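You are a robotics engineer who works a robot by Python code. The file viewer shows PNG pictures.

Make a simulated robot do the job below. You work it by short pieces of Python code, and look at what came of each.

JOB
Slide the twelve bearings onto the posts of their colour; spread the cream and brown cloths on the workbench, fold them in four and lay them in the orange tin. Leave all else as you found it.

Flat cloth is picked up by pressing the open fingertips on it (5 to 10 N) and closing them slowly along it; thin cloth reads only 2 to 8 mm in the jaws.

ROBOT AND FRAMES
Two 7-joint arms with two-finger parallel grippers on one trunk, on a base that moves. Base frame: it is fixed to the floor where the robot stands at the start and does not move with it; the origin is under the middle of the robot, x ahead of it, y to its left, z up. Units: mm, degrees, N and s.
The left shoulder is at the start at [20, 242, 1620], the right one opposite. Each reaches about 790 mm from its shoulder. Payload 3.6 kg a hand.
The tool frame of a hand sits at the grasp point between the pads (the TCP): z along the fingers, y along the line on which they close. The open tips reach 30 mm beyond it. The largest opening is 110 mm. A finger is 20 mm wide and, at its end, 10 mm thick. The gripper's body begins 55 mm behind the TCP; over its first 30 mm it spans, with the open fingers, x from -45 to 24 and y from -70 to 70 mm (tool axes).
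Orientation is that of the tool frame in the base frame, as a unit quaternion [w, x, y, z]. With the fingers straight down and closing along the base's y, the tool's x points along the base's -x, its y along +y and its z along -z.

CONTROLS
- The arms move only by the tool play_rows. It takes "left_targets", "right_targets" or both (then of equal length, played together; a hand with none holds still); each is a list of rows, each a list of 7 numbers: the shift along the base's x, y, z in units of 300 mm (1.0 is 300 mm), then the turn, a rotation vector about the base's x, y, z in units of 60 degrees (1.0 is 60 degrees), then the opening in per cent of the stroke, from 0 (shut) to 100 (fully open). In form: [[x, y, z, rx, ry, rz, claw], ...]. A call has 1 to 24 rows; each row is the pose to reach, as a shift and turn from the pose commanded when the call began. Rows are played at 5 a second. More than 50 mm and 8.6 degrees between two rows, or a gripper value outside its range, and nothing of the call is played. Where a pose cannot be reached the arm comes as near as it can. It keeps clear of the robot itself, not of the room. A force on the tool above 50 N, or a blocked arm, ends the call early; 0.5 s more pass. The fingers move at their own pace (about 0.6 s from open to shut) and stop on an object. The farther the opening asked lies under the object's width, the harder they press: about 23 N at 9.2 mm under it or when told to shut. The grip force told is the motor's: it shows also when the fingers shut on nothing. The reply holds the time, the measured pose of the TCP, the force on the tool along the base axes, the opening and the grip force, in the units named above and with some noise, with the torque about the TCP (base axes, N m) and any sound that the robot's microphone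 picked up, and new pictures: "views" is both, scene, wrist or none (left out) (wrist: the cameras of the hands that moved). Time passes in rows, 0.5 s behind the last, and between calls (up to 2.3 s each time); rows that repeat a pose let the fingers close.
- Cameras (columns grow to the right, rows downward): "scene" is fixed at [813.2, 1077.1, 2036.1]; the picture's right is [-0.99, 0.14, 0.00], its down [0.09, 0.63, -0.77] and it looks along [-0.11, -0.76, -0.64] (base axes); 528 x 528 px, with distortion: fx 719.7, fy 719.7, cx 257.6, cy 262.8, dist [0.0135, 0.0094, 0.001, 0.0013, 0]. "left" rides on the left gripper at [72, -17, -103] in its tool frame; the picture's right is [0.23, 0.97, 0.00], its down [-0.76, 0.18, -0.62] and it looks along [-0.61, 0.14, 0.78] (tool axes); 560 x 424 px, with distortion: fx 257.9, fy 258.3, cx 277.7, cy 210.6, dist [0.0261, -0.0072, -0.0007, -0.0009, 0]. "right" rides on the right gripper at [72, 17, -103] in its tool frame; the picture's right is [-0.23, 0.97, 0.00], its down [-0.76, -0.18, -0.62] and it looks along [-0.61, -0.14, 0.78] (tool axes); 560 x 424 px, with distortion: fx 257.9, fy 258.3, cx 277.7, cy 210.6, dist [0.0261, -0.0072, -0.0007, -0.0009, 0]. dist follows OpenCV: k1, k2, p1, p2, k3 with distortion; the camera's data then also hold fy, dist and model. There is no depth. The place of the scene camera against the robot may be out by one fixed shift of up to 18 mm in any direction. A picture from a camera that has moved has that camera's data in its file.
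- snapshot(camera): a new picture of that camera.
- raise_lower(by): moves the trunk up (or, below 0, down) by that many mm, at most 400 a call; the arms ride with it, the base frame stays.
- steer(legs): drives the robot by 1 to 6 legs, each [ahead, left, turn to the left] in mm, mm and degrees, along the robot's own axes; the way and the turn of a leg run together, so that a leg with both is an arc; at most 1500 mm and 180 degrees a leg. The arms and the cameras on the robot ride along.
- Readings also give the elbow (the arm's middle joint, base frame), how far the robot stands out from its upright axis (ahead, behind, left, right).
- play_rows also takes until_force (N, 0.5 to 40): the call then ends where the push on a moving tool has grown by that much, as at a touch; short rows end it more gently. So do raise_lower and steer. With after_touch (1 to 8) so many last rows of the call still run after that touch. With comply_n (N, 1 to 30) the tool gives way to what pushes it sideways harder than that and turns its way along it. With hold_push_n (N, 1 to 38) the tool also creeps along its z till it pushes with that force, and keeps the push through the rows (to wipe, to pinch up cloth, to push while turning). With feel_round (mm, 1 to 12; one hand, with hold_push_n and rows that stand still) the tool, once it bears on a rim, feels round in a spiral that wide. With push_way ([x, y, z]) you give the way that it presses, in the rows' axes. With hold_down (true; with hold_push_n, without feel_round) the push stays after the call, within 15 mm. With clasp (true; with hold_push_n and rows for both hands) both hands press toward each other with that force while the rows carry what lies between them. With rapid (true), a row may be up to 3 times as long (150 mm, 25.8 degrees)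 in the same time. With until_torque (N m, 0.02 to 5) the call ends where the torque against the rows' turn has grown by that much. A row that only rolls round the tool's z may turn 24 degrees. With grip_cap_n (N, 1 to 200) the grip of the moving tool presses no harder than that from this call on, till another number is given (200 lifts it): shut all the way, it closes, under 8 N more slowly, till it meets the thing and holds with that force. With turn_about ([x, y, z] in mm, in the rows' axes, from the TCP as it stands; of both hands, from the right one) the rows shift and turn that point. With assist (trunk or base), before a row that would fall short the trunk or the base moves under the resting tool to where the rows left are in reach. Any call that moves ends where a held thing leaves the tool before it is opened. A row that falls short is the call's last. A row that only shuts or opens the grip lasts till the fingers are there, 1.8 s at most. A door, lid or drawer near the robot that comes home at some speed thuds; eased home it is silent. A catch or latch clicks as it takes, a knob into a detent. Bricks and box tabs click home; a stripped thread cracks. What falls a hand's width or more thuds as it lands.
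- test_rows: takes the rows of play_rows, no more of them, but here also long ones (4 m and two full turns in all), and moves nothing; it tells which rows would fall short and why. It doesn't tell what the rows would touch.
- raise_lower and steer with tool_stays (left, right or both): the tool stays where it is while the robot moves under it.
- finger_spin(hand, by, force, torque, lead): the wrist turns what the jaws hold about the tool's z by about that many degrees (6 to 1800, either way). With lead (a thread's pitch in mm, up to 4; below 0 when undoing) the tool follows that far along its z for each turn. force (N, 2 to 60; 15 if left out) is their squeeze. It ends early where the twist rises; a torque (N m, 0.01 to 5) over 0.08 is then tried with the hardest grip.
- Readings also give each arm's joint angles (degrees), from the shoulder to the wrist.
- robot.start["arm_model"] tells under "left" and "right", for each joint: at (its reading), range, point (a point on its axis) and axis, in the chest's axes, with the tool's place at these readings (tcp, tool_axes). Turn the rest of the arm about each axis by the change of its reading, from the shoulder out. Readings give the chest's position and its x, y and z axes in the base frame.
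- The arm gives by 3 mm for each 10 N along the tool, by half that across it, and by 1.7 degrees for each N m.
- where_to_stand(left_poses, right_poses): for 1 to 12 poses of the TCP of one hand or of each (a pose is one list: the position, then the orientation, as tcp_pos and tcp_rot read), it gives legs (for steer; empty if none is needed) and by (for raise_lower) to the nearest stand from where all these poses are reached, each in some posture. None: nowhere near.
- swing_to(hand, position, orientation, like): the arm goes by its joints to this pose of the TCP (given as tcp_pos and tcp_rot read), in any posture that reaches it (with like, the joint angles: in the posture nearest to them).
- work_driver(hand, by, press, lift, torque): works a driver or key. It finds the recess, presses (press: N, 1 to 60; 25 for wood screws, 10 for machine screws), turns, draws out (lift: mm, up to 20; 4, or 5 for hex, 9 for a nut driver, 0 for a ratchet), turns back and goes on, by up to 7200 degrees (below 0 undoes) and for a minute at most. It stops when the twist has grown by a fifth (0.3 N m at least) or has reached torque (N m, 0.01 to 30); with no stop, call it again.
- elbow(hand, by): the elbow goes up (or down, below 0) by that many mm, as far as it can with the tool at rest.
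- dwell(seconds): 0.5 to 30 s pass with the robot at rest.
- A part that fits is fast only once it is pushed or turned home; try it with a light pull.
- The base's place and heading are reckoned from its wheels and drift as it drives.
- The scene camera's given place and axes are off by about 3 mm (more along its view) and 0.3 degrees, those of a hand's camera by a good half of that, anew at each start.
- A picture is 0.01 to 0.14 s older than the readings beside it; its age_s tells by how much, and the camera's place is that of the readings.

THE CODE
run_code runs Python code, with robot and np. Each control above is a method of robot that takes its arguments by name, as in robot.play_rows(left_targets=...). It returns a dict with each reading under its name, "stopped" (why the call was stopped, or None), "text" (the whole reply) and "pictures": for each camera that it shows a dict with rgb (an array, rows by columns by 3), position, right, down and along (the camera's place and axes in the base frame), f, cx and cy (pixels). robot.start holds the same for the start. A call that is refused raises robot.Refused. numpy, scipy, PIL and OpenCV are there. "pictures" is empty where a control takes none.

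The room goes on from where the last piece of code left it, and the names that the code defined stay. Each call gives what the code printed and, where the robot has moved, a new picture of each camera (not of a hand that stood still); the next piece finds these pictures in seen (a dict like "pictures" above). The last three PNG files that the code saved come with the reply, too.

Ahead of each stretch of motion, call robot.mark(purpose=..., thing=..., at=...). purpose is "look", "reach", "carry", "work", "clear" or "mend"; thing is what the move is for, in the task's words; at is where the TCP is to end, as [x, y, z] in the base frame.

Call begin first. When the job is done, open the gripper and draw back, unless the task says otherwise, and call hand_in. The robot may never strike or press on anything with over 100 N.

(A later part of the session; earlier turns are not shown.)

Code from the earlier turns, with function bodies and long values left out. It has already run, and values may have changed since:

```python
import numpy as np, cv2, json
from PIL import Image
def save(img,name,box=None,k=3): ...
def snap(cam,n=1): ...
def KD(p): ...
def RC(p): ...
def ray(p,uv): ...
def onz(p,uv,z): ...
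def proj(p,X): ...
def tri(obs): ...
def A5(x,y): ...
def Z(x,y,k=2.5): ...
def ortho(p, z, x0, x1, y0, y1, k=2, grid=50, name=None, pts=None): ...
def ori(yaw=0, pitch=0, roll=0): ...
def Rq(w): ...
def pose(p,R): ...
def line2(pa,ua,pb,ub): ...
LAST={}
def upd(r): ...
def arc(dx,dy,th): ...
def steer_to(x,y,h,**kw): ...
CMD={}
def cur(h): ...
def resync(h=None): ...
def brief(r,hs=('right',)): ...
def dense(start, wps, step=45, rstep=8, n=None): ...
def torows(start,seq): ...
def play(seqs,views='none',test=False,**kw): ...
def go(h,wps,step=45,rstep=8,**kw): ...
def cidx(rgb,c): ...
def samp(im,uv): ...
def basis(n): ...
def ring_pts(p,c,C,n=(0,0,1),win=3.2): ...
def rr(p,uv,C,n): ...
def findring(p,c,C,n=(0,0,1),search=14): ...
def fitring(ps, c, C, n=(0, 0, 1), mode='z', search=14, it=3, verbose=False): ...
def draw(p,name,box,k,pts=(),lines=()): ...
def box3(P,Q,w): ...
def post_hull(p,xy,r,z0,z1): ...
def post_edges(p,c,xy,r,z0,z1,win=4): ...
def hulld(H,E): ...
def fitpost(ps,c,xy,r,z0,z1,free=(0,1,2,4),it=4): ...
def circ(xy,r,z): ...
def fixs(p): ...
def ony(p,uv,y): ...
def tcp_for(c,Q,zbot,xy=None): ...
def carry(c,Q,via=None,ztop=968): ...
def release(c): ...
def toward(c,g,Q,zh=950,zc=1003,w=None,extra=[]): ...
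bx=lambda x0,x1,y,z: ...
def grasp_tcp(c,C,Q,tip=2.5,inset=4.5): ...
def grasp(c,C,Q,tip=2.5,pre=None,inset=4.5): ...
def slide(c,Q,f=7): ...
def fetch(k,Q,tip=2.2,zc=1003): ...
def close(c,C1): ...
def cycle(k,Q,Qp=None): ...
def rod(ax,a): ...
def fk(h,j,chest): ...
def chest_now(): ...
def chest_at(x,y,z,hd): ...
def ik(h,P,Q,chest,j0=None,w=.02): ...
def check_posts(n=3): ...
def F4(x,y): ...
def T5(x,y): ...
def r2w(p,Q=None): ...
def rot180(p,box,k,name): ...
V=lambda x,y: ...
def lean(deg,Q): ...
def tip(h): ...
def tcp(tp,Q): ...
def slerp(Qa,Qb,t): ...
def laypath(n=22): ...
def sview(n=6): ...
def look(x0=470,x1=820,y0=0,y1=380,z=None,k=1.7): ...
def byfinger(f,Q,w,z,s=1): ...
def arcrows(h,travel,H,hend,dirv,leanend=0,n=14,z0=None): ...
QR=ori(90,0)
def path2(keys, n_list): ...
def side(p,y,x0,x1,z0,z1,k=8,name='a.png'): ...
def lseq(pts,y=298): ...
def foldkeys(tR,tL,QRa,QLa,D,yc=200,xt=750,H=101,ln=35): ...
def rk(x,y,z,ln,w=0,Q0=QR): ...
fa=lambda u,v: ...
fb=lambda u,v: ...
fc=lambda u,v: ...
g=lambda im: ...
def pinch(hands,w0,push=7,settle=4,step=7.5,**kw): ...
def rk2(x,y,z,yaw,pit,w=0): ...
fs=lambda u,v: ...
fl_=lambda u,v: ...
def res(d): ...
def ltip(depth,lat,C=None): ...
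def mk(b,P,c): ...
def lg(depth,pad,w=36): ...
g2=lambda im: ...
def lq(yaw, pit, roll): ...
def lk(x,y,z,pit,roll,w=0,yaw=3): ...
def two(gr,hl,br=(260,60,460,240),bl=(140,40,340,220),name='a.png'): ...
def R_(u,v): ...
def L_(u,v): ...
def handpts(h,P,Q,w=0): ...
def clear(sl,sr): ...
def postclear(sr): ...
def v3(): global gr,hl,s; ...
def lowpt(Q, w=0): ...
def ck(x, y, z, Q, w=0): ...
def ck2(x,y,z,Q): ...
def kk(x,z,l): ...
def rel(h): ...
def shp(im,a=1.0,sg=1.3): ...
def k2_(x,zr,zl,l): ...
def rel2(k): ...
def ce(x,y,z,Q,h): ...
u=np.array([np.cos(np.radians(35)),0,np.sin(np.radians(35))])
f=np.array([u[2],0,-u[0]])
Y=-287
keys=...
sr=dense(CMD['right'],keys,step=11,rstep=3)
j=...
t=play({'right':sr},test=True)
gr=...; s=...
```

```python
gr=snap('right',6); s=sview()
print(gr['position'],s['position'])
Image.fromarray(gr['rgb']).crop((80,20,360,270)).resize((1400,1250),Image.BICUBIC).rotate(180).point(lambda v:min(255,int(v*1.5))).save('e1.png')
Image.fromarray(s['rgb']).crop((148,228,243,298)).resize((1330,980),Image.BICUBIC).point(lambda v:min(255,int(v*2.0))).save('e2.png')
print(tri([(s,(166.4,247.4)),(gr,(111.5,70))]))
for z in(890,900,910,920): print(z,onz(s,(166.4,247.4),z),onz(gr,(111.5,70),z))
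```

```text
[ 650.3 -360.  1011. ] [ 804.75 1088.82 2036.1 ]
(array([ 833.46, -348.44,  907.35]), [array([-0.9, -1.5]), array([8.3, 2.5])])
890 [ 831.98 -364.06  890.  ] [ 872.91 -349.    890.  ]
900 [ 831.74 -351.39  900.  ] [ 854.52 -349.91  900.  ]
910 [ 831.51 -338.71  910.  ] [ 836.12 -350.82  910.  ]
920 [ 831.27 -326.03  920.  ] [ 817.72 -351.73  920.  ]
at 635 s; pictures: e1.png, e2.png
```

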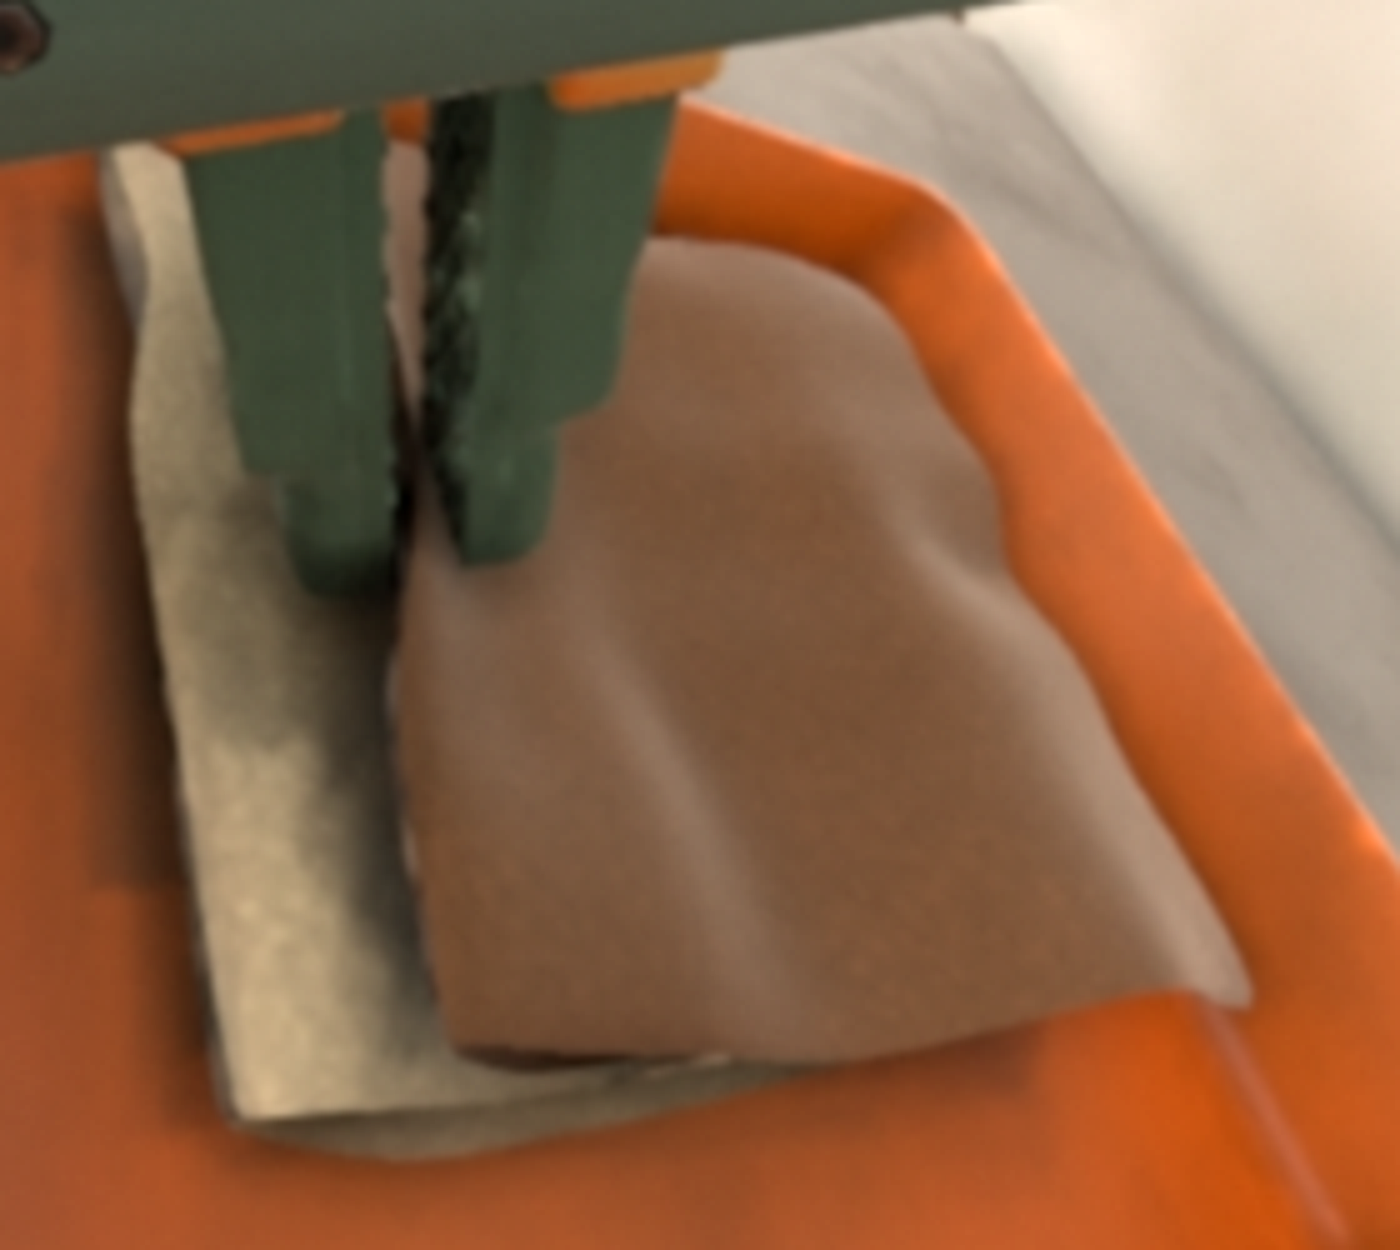

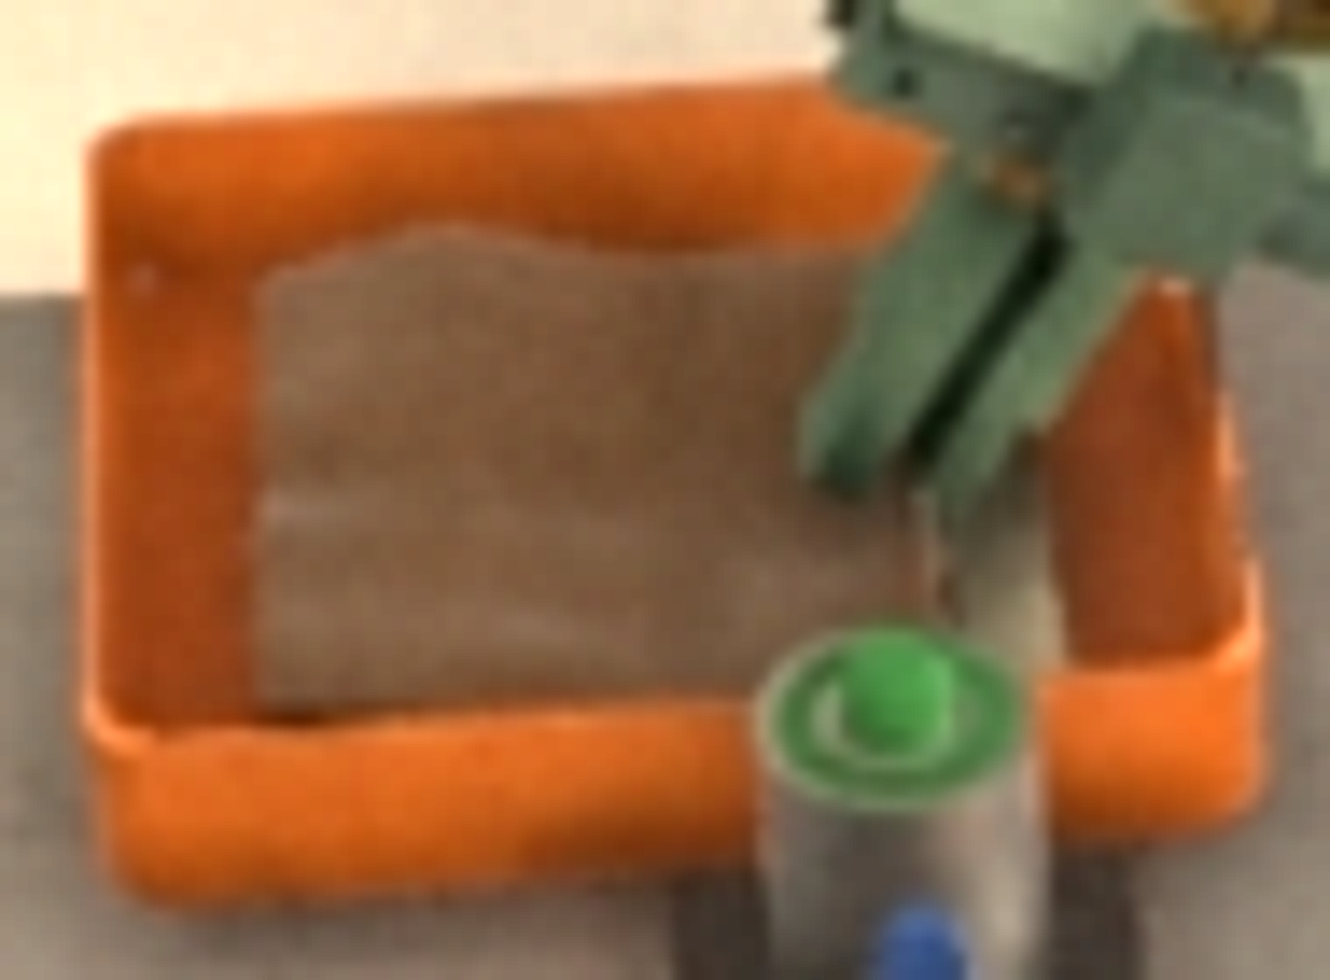

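```python
keys=[rk(739,Y,917,31),rk(754,Y,936,30),rk(776,Y,961,26),rk(796,Y,983,23)]
sr=dense(CMD['right'],keys,step=15,rstep=3)
robot.mark(purpose='mend',thing='brown cloth',at=keys[-1][0].round().tolist())
r=play({'right':sr})
brief(r)
gr=snap('right',5); s=sview()
Image.fromarray(gr['rgb']).crop((130,0,410,250)).resize((1400,1250),Image.BICUBIC).rotate(180).point(lambda v:min(255,int(v*1.5))).save('e1.png')
Image.fromarray(s['rgb']).crop((148,208,243,298)).resize((1140,1080),Image.BICUBIC).point(lambda v:min(255,int(v*2.0))).save('e2.png')
```

```text
t=637.6 stop=None
 right pos [784.2, -288.3, 1007.2] F [-1.5, 1.4, -1.3] M [-0.16, -0.25, -0.14] w 6.6 gf 3.2
   j [29.6, 42.0, -23.2, 66.7, 67.6, -74.4, -69.5] elbow [424.0, -263.9, 1222.1] 
  chest [271.3, 179.4, 1419.1] ["right joints allow a turn about the tool's z of: [340.0, -100.0]", 'stops so far: 2']
at 638 s; pictures: scene, right, e1.png, e2.png
```

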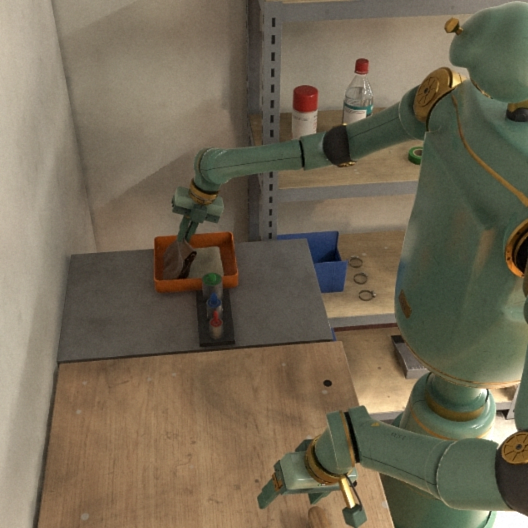

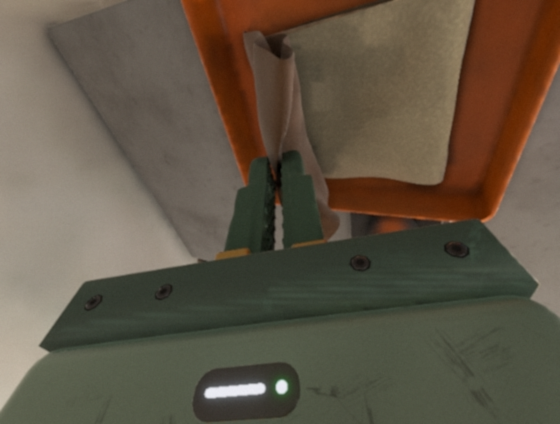

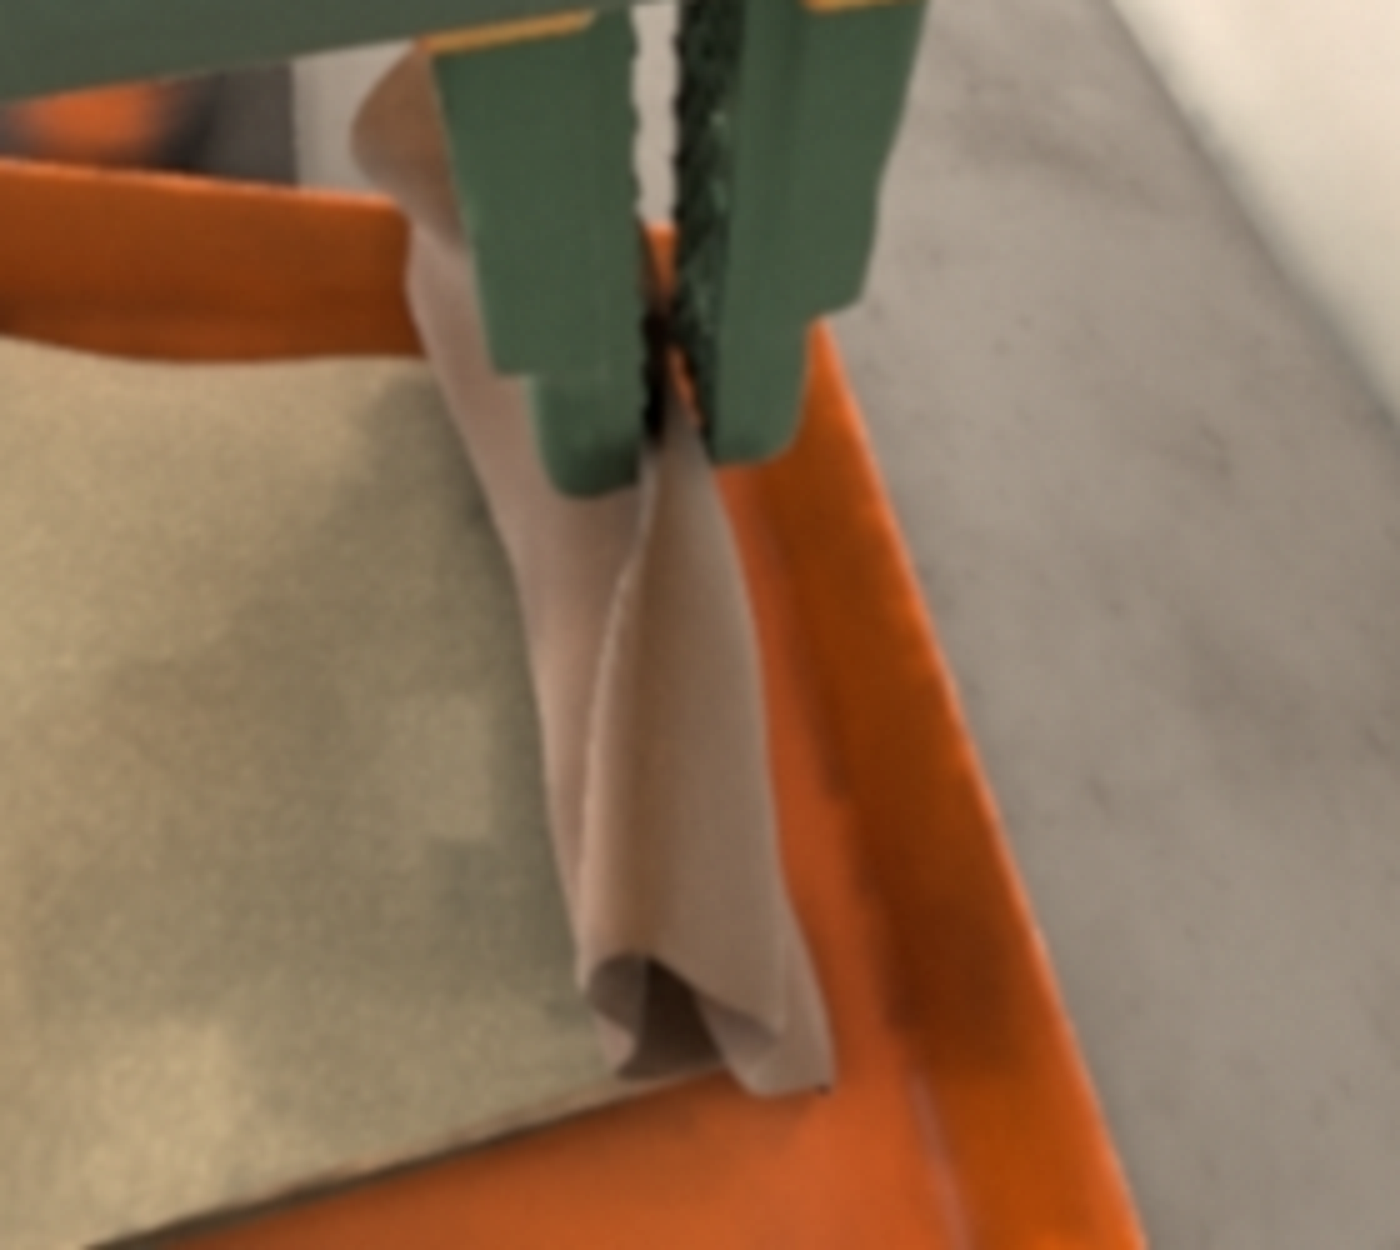

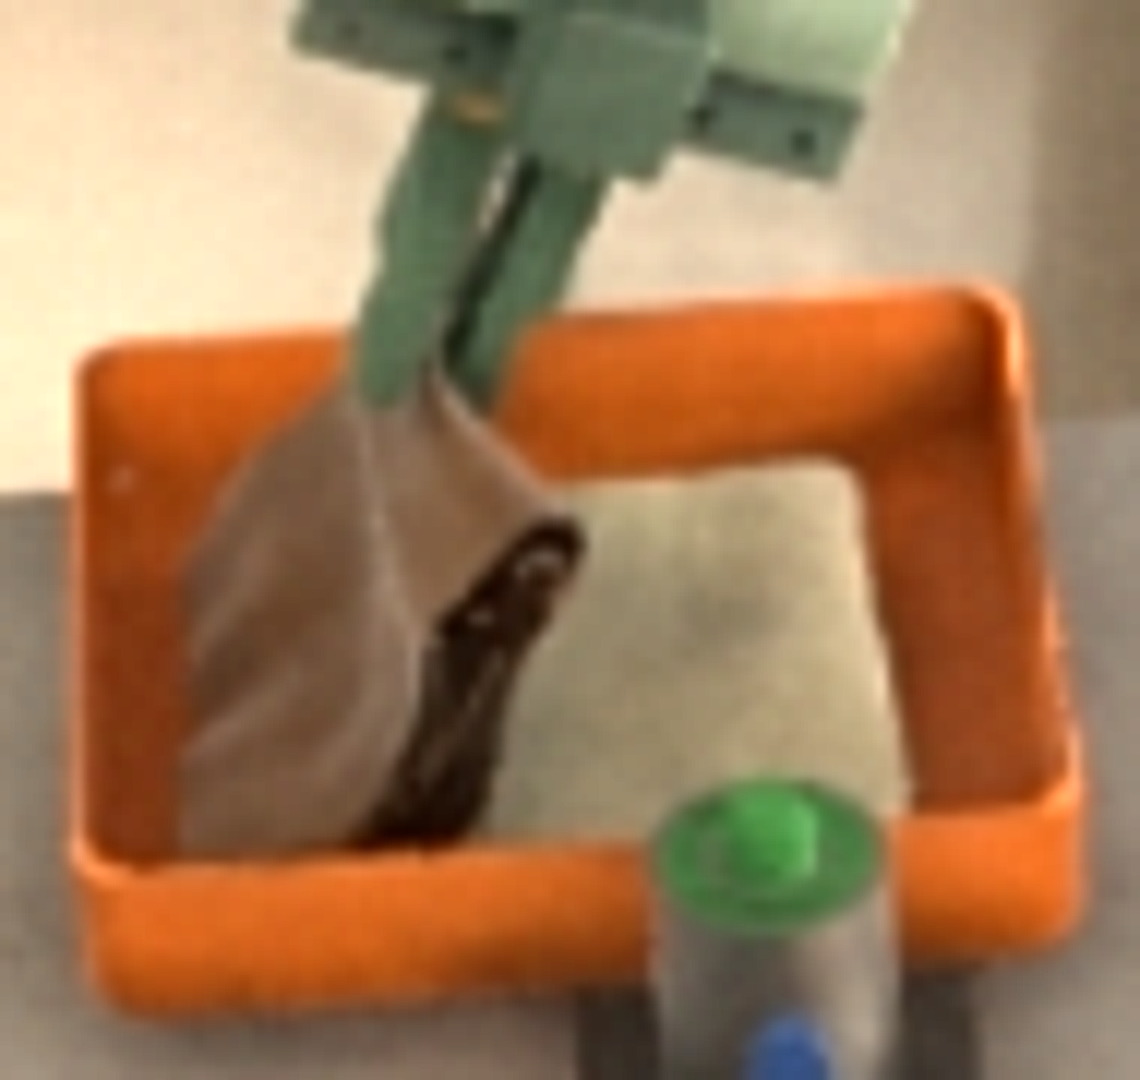

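```python
keys=[rk(783,Y,975,25),rk(765,Y,958,28),rk(745,Y,936,30),rk(730,Y,917,31),rk(725,Y,910,31)]
sr=dense(CMD['right'],keys,step=10,rstep=3)
j=np.array(LAST['right_joint angles'],float)
for b in keys:
    j,e,pts=ik('right',b[0],b[1],chest_now(),j); print(b[0].round(),np.round(e,1),pts[3].round())
robot.mark(purpose='carry',thing='brown cloth',at=keys[-1][0].round().tolist())
r=play({'right':sr})
brief(r)
gr=snap('right',6); s=sview()
Image.fromarray(gr['rgb']).crop((80,20,360,270)).resize((1400,1250),Image.BICUBIC).rotate(180).point(lambda v:min(255,int(v*1.5))).save('e1.png')
Image.fromarray(s['rgb']).crop((148,228,243,298)).resize((1330,980),Image.BICUBIC).point(lambda v:min(255,int(v*2.0))).save('e2.png')
Image.fromarray(np.hstack([ortho(s,905,640,900,-410,-170,3,50),ortho(gr,905,640,900,-410,-170,3,50)])).save('e3.png')
```

```text
[ 770. -287. 1002.] 0.0 [ 404. -272. 1217.]
[ 751. -287.  984.] 0.0 [ 378. -278. 1210.]
[ 730. -287.  962.] 0.0 [ 356. -279. 1203.]
[ 715. -287.  943.] 0.0 [ 343. -278. 1198.]
[ 710. -287.  936.] 0.0 [ 340. -277. 1197.]
t=640.6 stop=None
 right pos [709.4, -288.2, 932.0] F [-1.3, 1.9, -0.6] M [-0.2, -0.22, -0.18] w 6.6 gf 3.7
   j [8.3, 45.2, -19.7, 75.5, 58.2, -49.5, -73.1] elbow [340.9, -278.0, 1198.1] 
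  chest [270.9, 179.4, 1419.1] ["right joints allow a turn about the tool's z of: [360.0, -220.0]", 'stops so far: 2']
at 641 s; pictures: scene, right, e1.png, e2.png, e3.png
```

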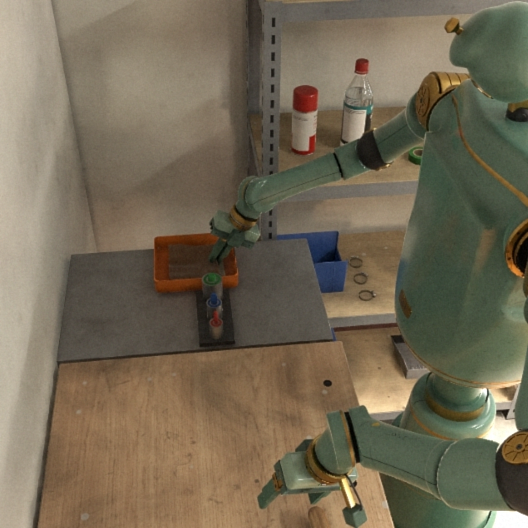

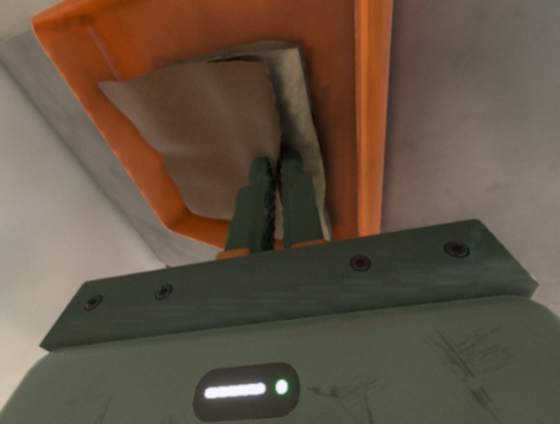

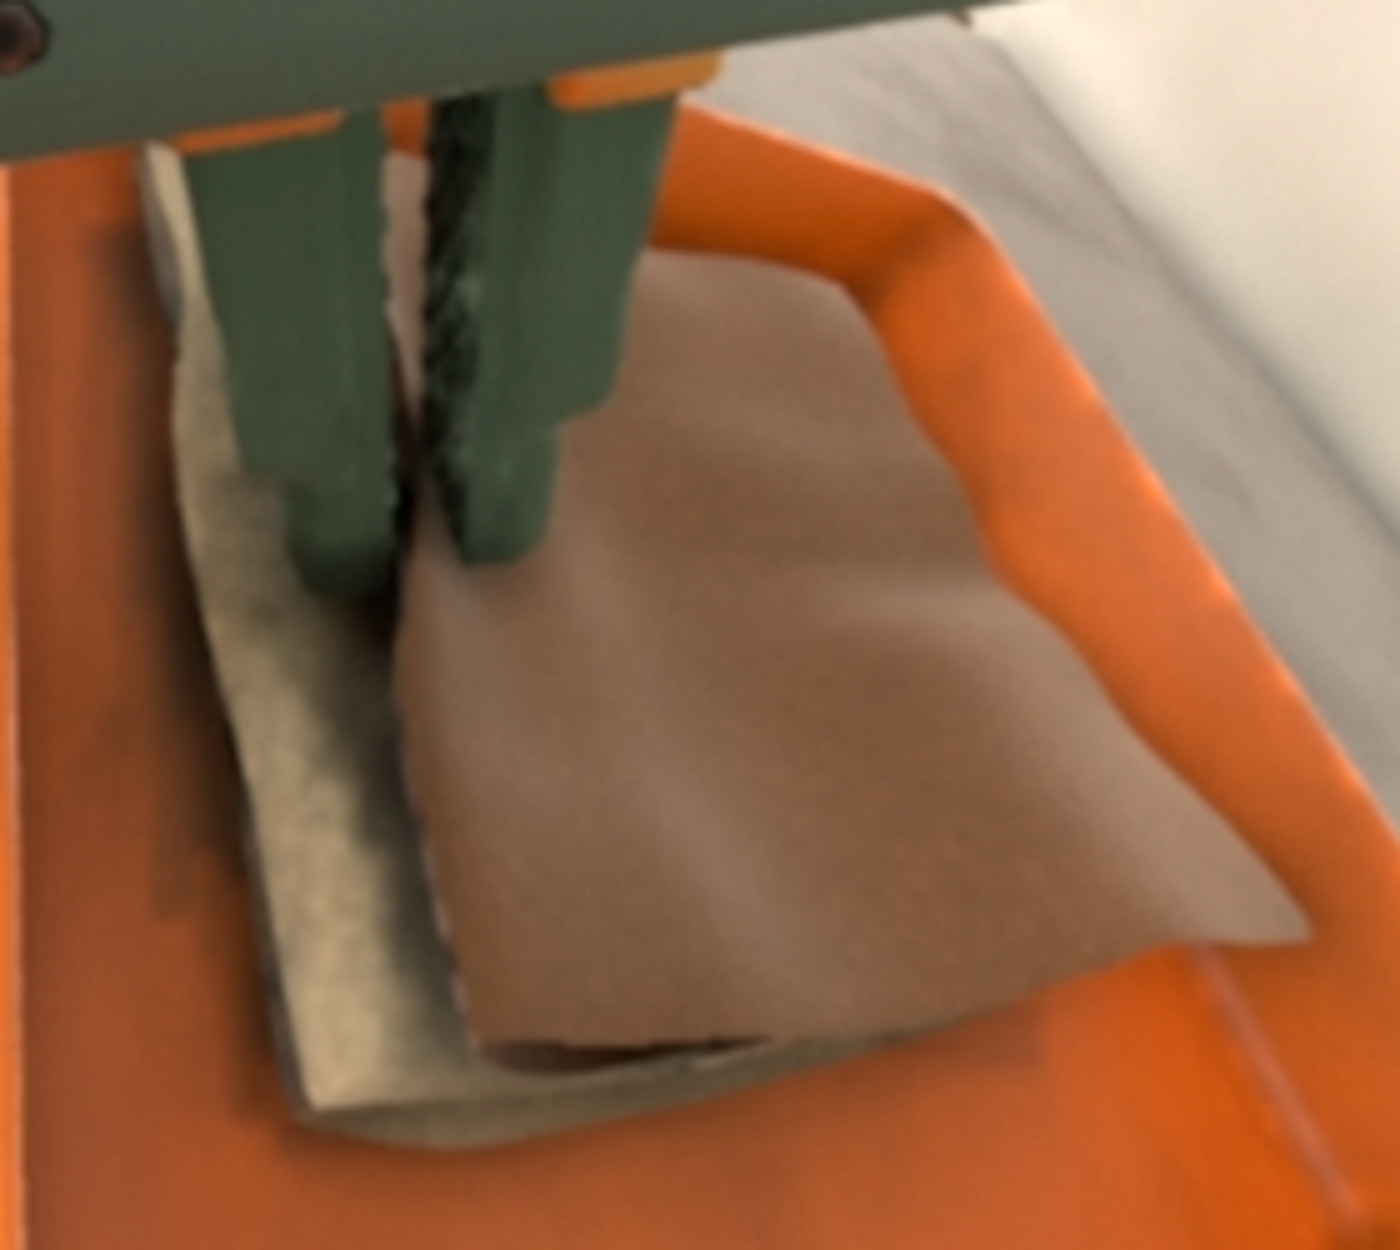

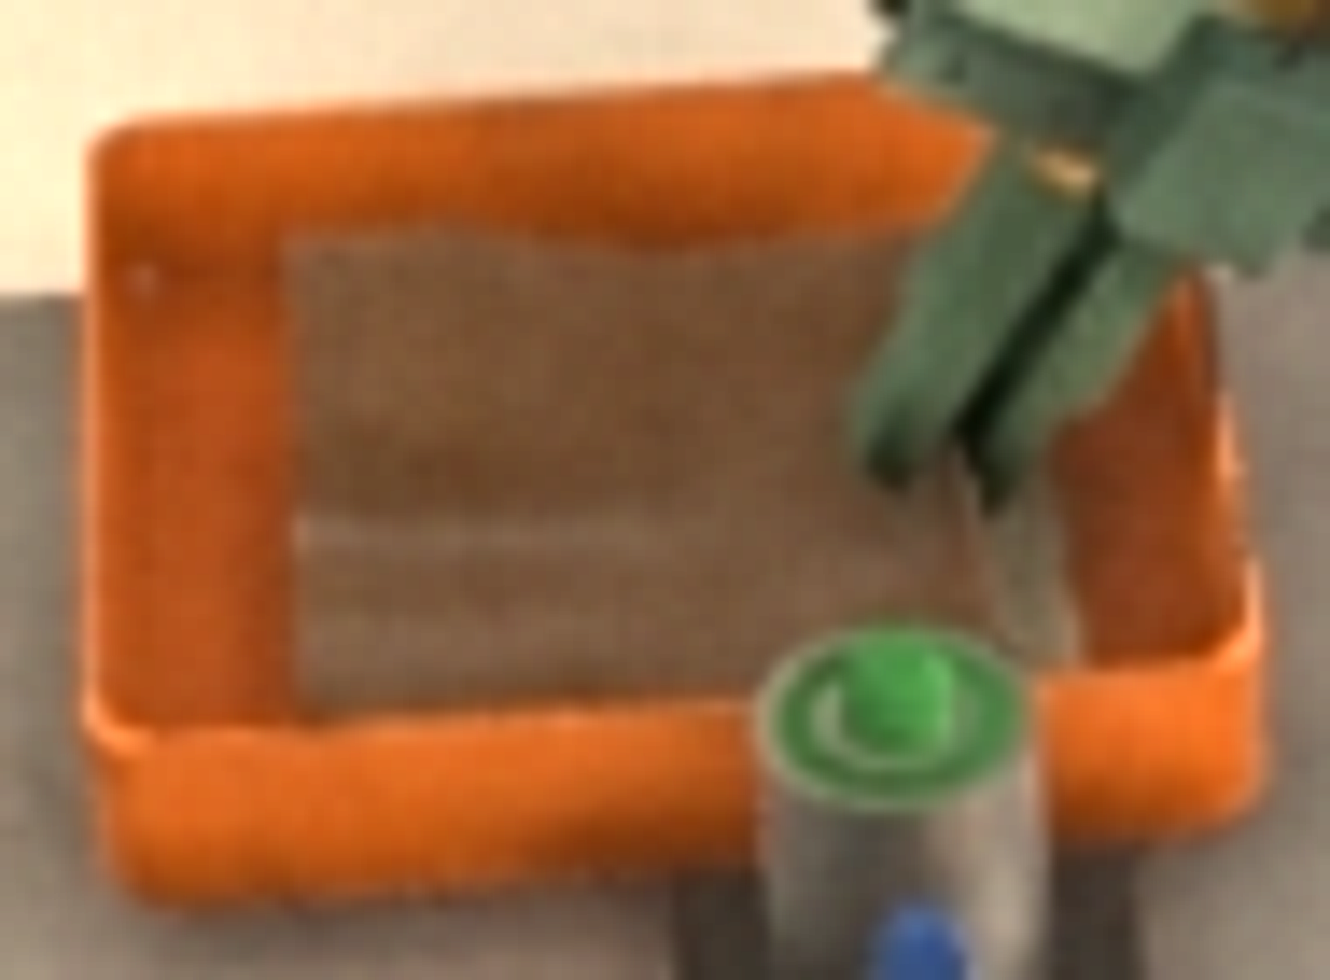

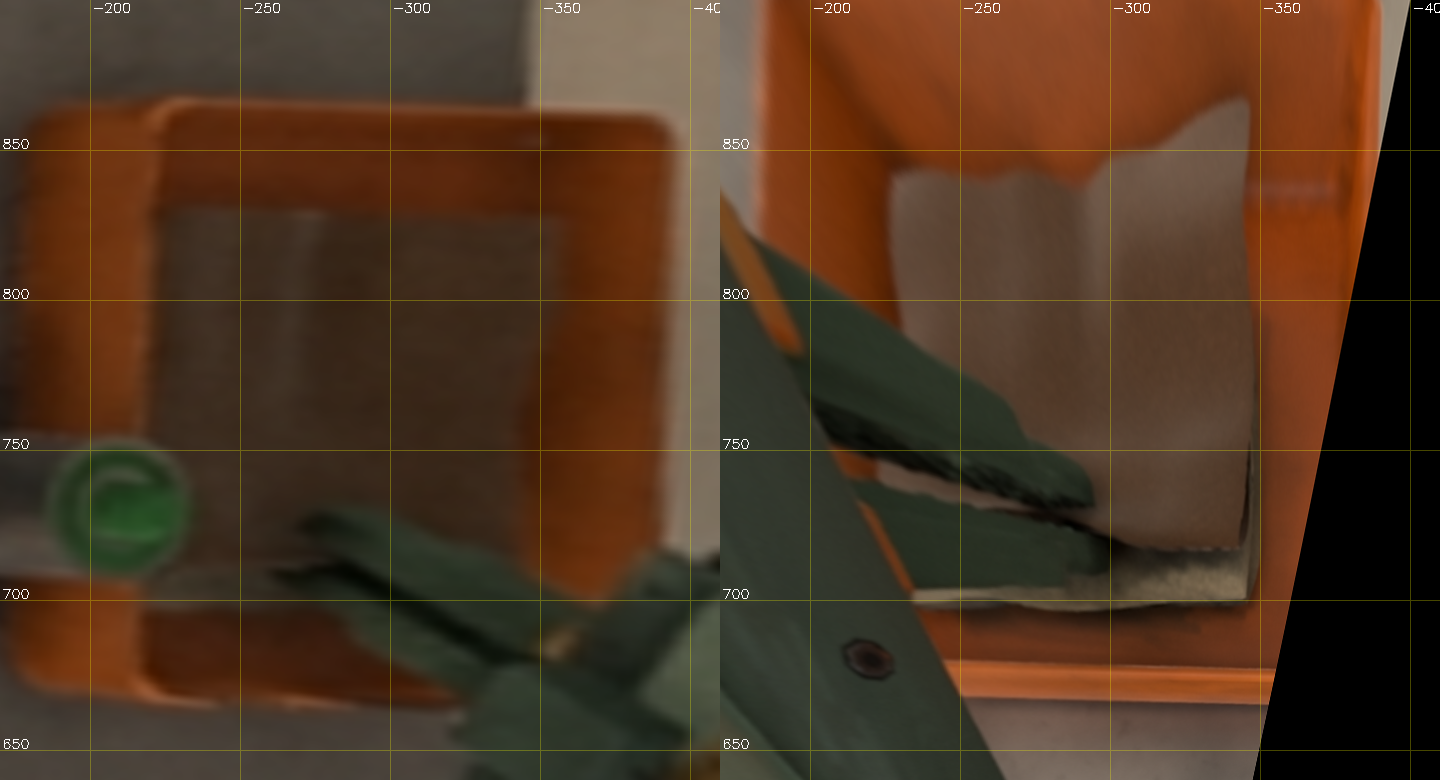

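```python
a=np.radians(31); u=np.array([np.cos(a),0,np.sin(a)]); f=np.array([np.sin(a),0,-np.cos(a)])
P,Q,_=CMD['right']
sr=[(P+u*7,Q,20),(P+u*7,Q,20),(P+u*7-f*10,Q,20),(P+u*7-f*22,Q,22),(P+u*7-f*36,Q,26)]
sr+=dense(list(sr[-1]),[(np.array([712,-280,1005.]),lean(28,QR),45),(np.array([745,-262,1050.]),lean(22,QR),70)],step=25,rstep=4)
j=np.array(LAST['right_joint angles'],float)
for b in sr[::2]+[sr[-1]]:
    j,e,pts=ik('right',b[0],b[1],chest_now(),j); print(b[0].round(),np.round(e,1),pts[3].round())
print(postclear(sr))
robot.mark(purpose='clear',thing='brown cloth',at=[745,-262,1050])
r=play({'right':sr})
brief(r)
gr=snap('right',6); s=sview()
Image.fromarray(gr['rgb']).resize((1400,1060),Image.BICUBIC).rotate(180).point(lambda v:min(255,int(v*1.4))).save('e1.png')
Image.fromarray(s['rgb']).crop((148,228,243,298)).resize((1330,980),Image.BICUBIC).point(lambda v:min(255,int(v*2.0))).save('e2.png')
Image.fromarray(np.hstack([ortho(s,905,640,900,-410,-170,3,50),ortho(gr,905,640,900,-410,-170,3,50)])).save('e3.png')
```

```text
[ 716. -287.  939.] 0.0 [ 345. -278. 1199.]
[ 710. -287.  948.] 0.0 [ 338. -284. 1203.]
[ 697. -287.  970.] 0.0 [ 322. -298. 1216.]
[ 712. -280. 1005.] 0.0 [ 339. -304. 1226.]
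[ 734. -268. 1035.] 0.0 [ 370. -299. 1231.]
[ 745. -262. 1050.] 0.0 [ 386. -295. 1234.]
93
t=643.8 stop=None
 right pos [745.1, -262.4, 1045.0] F [-1.5, 1.8, -1.1] M [-0.21, -0.25, -0.16] w 70.2 gf 0.0
   j [22.0, 49.5, -22.2, 86.4, 71.9, -82.7, -55.0] elbow [386.0, -294.0, 1232.2] 
  chest [271.0, 179.4, 1419.6] ["right joints allow a turn about the tool's z of: [350.0, -120.0]", 'stops so far: 2']
at 644 s; pictures: scene, right, e1.png, e2.png, e3.png
```

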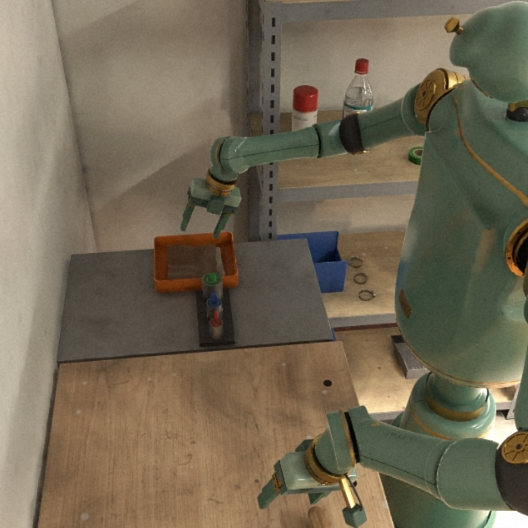

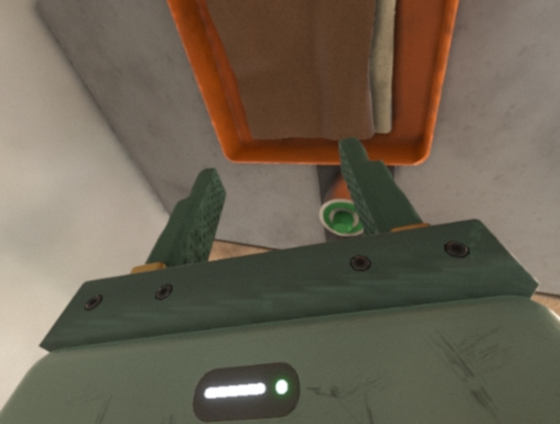

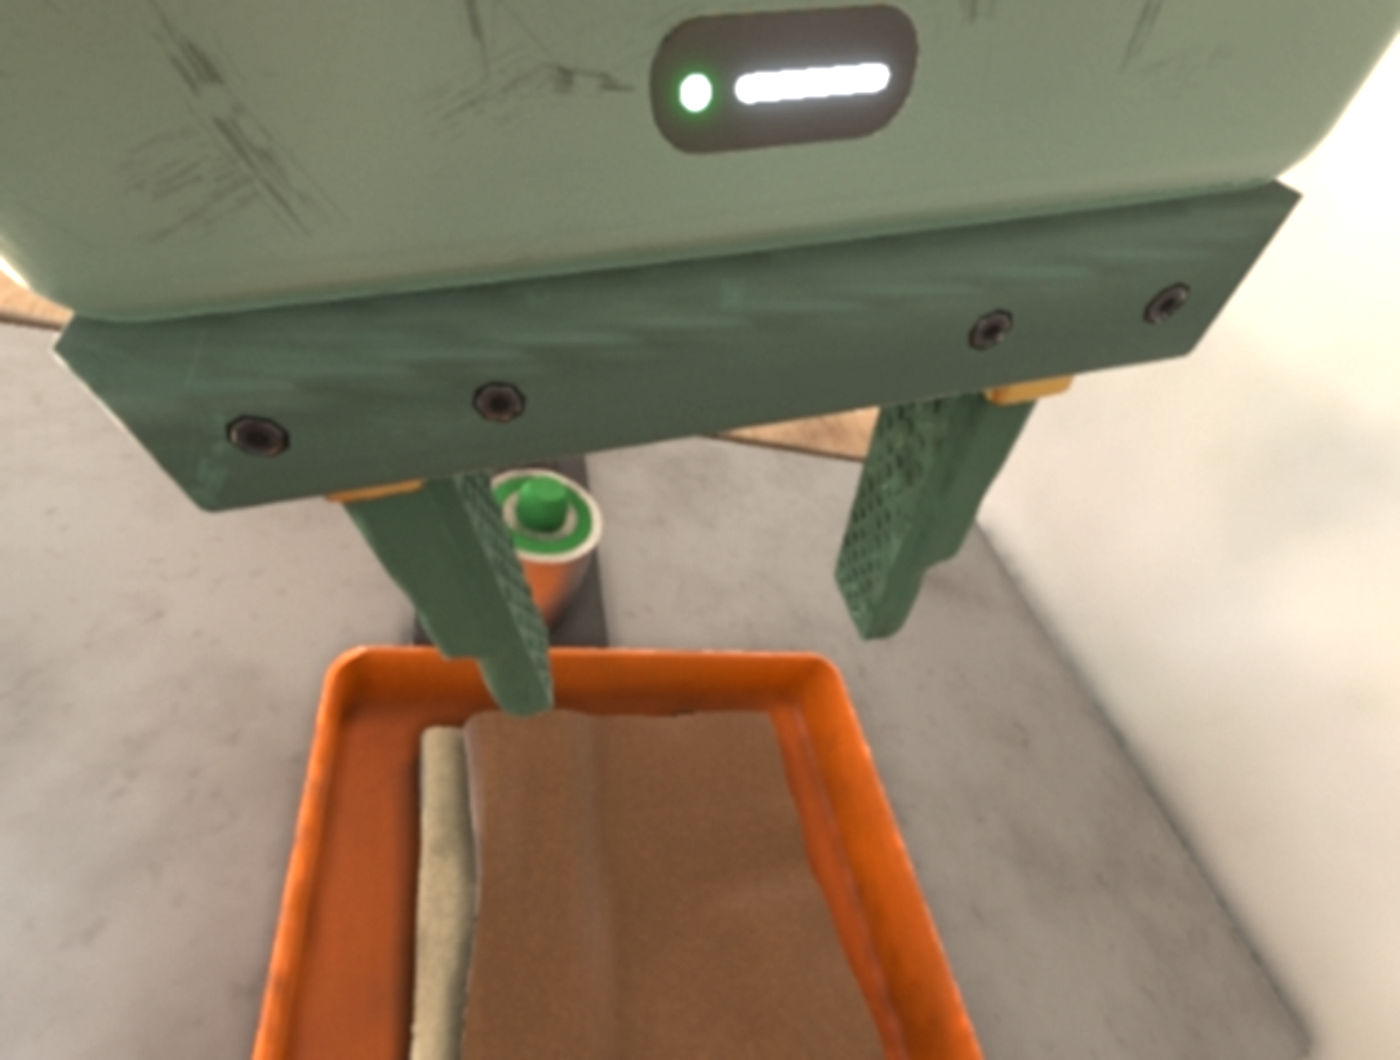

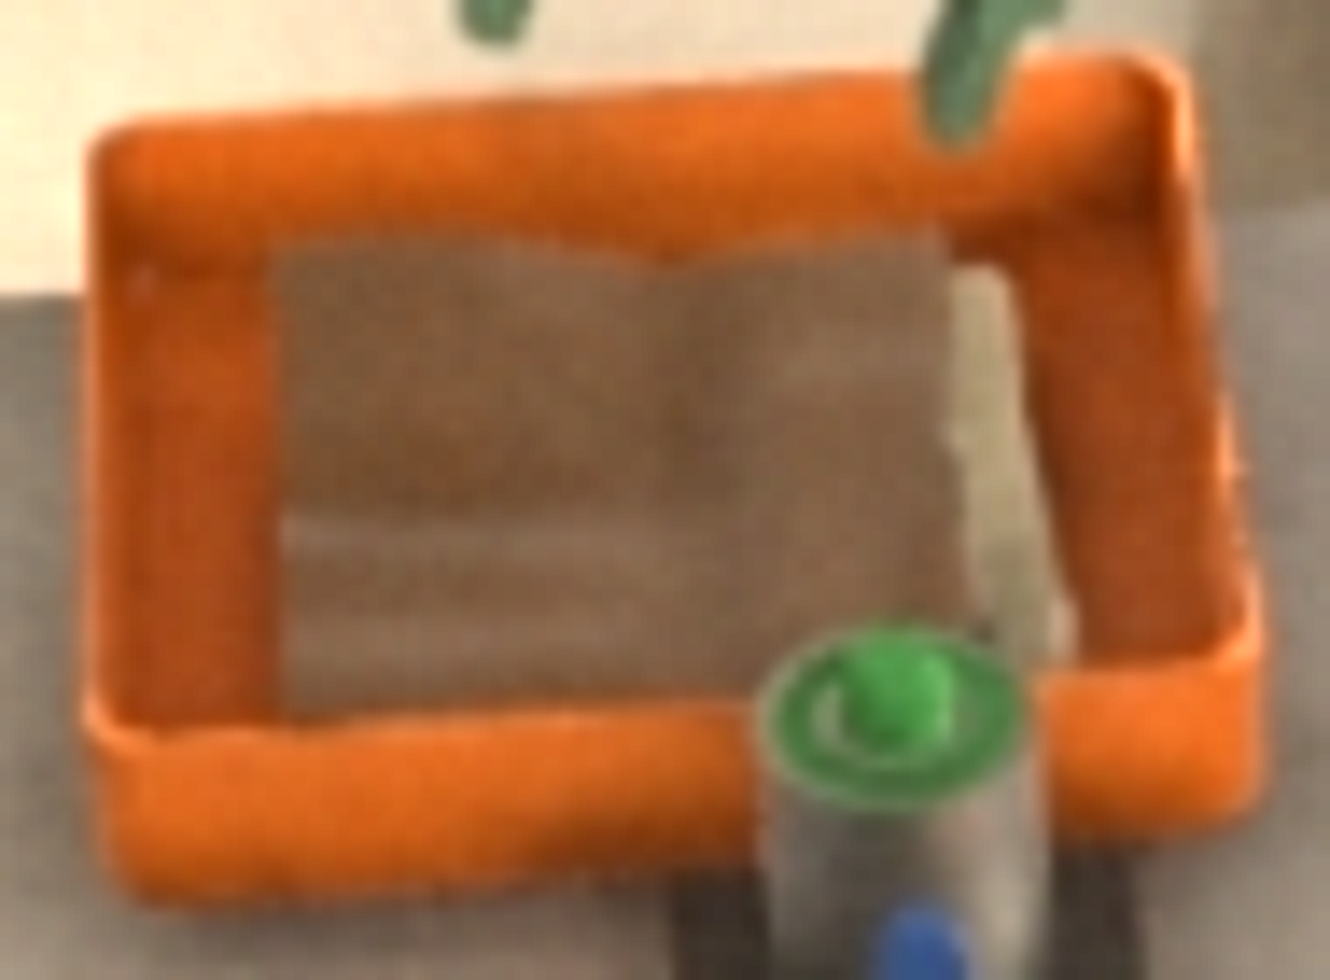

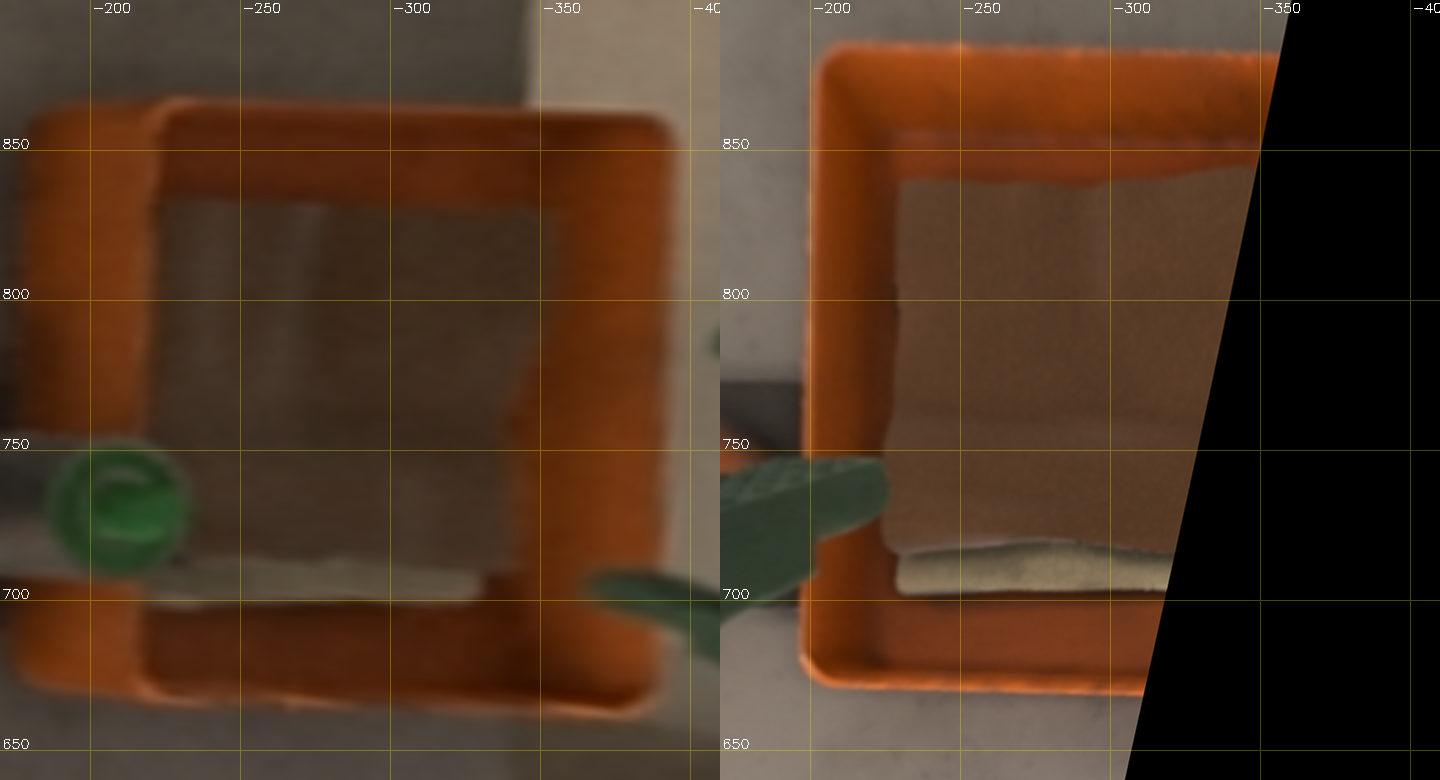

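```python
Qe=lean(22,ori(60))
sr=dense(CMD['right'],[(np.array([715,-215,1080.]),lean(22,ori(80)),85),(np.array([650,-140,1100.]),Qe,100)],step=35,rstep=6)
j=np.array(LAST['right_joint angles'],float); ys=[]
for b in sr:
    j,e,pts=ik('right',b[0],b[1],chest_now(),j); ys.append(pts[3][1]); print(b[0].round(),np.round(e,1),pts[3].round())
t=play({'right':sr},test=True); print(postclear(sr))
if min(ys)>-305 and 'every row is in reach' in t['text']:
    robot.mark(purpose='clear',thing='orange tin',at=[650,-140,1100])
    r=play({'right':sr}); brief(r)
    gr=snap('right',6); s=sview()
    Image.fromarray(gr['rgb']).resize((1400,1060),Image.BICUBIC).rotate(180).point(lambda v:min(255,int(v*1.3))).save('e1.png')
    Image.fromarray(s['rgb']).crop((140,225,260,360)).resize((1080,1215),Image.BICUBIC).point(lambda v:min(255,int(v*1.8))).save('e2.png')
    s0=robot.start['pictures']['scene']
    Image.fromarray(np.hstack([s0['rgb'],s['rgb']])).resize((2000,1000),Image.BICUBIC).save('e3.png')
```

```text
[ 730. -238. 1065.] 0.0 [ 376. -300. 1236.]
[ 715. -215. 1080.] 0.0 [ 369. -304. 1238.]
[ 699. -196. 1085.] 0.0 [ 361. -306. 1237.]
[ 682. -178. 1090.] 0.0 [ 354. -307. 1235.]
[ 666. -159. 1095.] 0.0 [ 349. -306. 1233.]
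[ 650. -140. 1100.] 0.0 [ 345. -305. 1229.]
TEST 6 every row is in reach
97
at 644 s; pictures: scene
```

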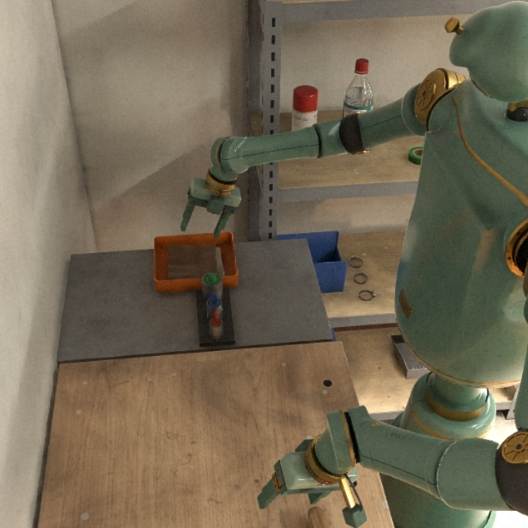

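```python
Qe=lean(15,ori(65))
sr=dense(CMD['right'],[(np.array([738,-185,1075.]),lean(18,ori(82)),85),(np.array([670,-50,1090.]),Qe,100)],step=35,rstep=6)
j=np.array(LAST['right_joint angles'],float); ys=[]
for b in sr:
    j,e,pts=ik('right',b[0],b[1],chest_now(),j); ys.append(pts[3][1]); print(b[0].round(),np.round(e,1),pts[3].round())
t=play({'right':sr},test=True); print(postclear(sr))
if min(ys)>-300 and 'every row is in reach' in t['text']:
    robot.mark(purpose='clear',thing='orange tin',at=[670,-50,1090])
    r=play({'right':sr}); brief(r)
    gr=snap('right',6); s=sview()
    Image.fromarray(gr['rgb']).resize((1400,1060),Image.BICUBIC).rotate(180).point(lambda v:min(255,int(v*1.3))).save('e1.png')
    Image.fromarray(s['rgb']).crop((140,225,260,360)).resize((1080,1215),Image.BICUBIC).point(lambda v:min(255,int(v*1.8))).save('e2.png')
    s0=robot.start['pictures']['scene']
    Image.fromarray(np.hstack([s0['rgb'],s['rgb']])).resize((2000,1000),Image.BICUBIC).save('e3.png')
```

```text
[ 743. -236. 1058.] 0.0 [ 391. -290. 1231.]
[ 740. -211. 1067.] 0.0 [ 398. -285. 1229.]
[ 738. -185. 1075.] 0.0 [ 407. -278. 1226.]
[ 724. -158. 1078.] 0.0 [ 405. -274. 1221.]
[ 711. -131. 1081.] 0.0 [ 406. -269. 1216.]
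[ 697. -104. 1084.] 0.0 [ 408. -262. 1210.]
[ 684.  -77. 1087.] 0.0 [ 412. -253. 1204.]
[ 670.  -50. 1090.] 0.0 [ 418. -242. 1198.]
TEST 8 every row is in reach
80
t=646.0 stop=None
 right pos [670.0, -50.6, 1085.2] F [-1.2, 1.6, -1.0] M [-0.19, -0.18, -0.12] w 100.2 gf 0.1
   j [25.2, 36.9, -36.2, 116.5, 78.1, -122.5, 20.8] elbow [413.9, -238.1, 1192.9] 
  chest [271.0, 179.1, 1420.0] ["right joints allow a turn about the tool's z of: [180.0, -200.0]", 'stops so far: 2']
at 646 s; pictures: scene, right, e1.png, e2.png, e3.png
```

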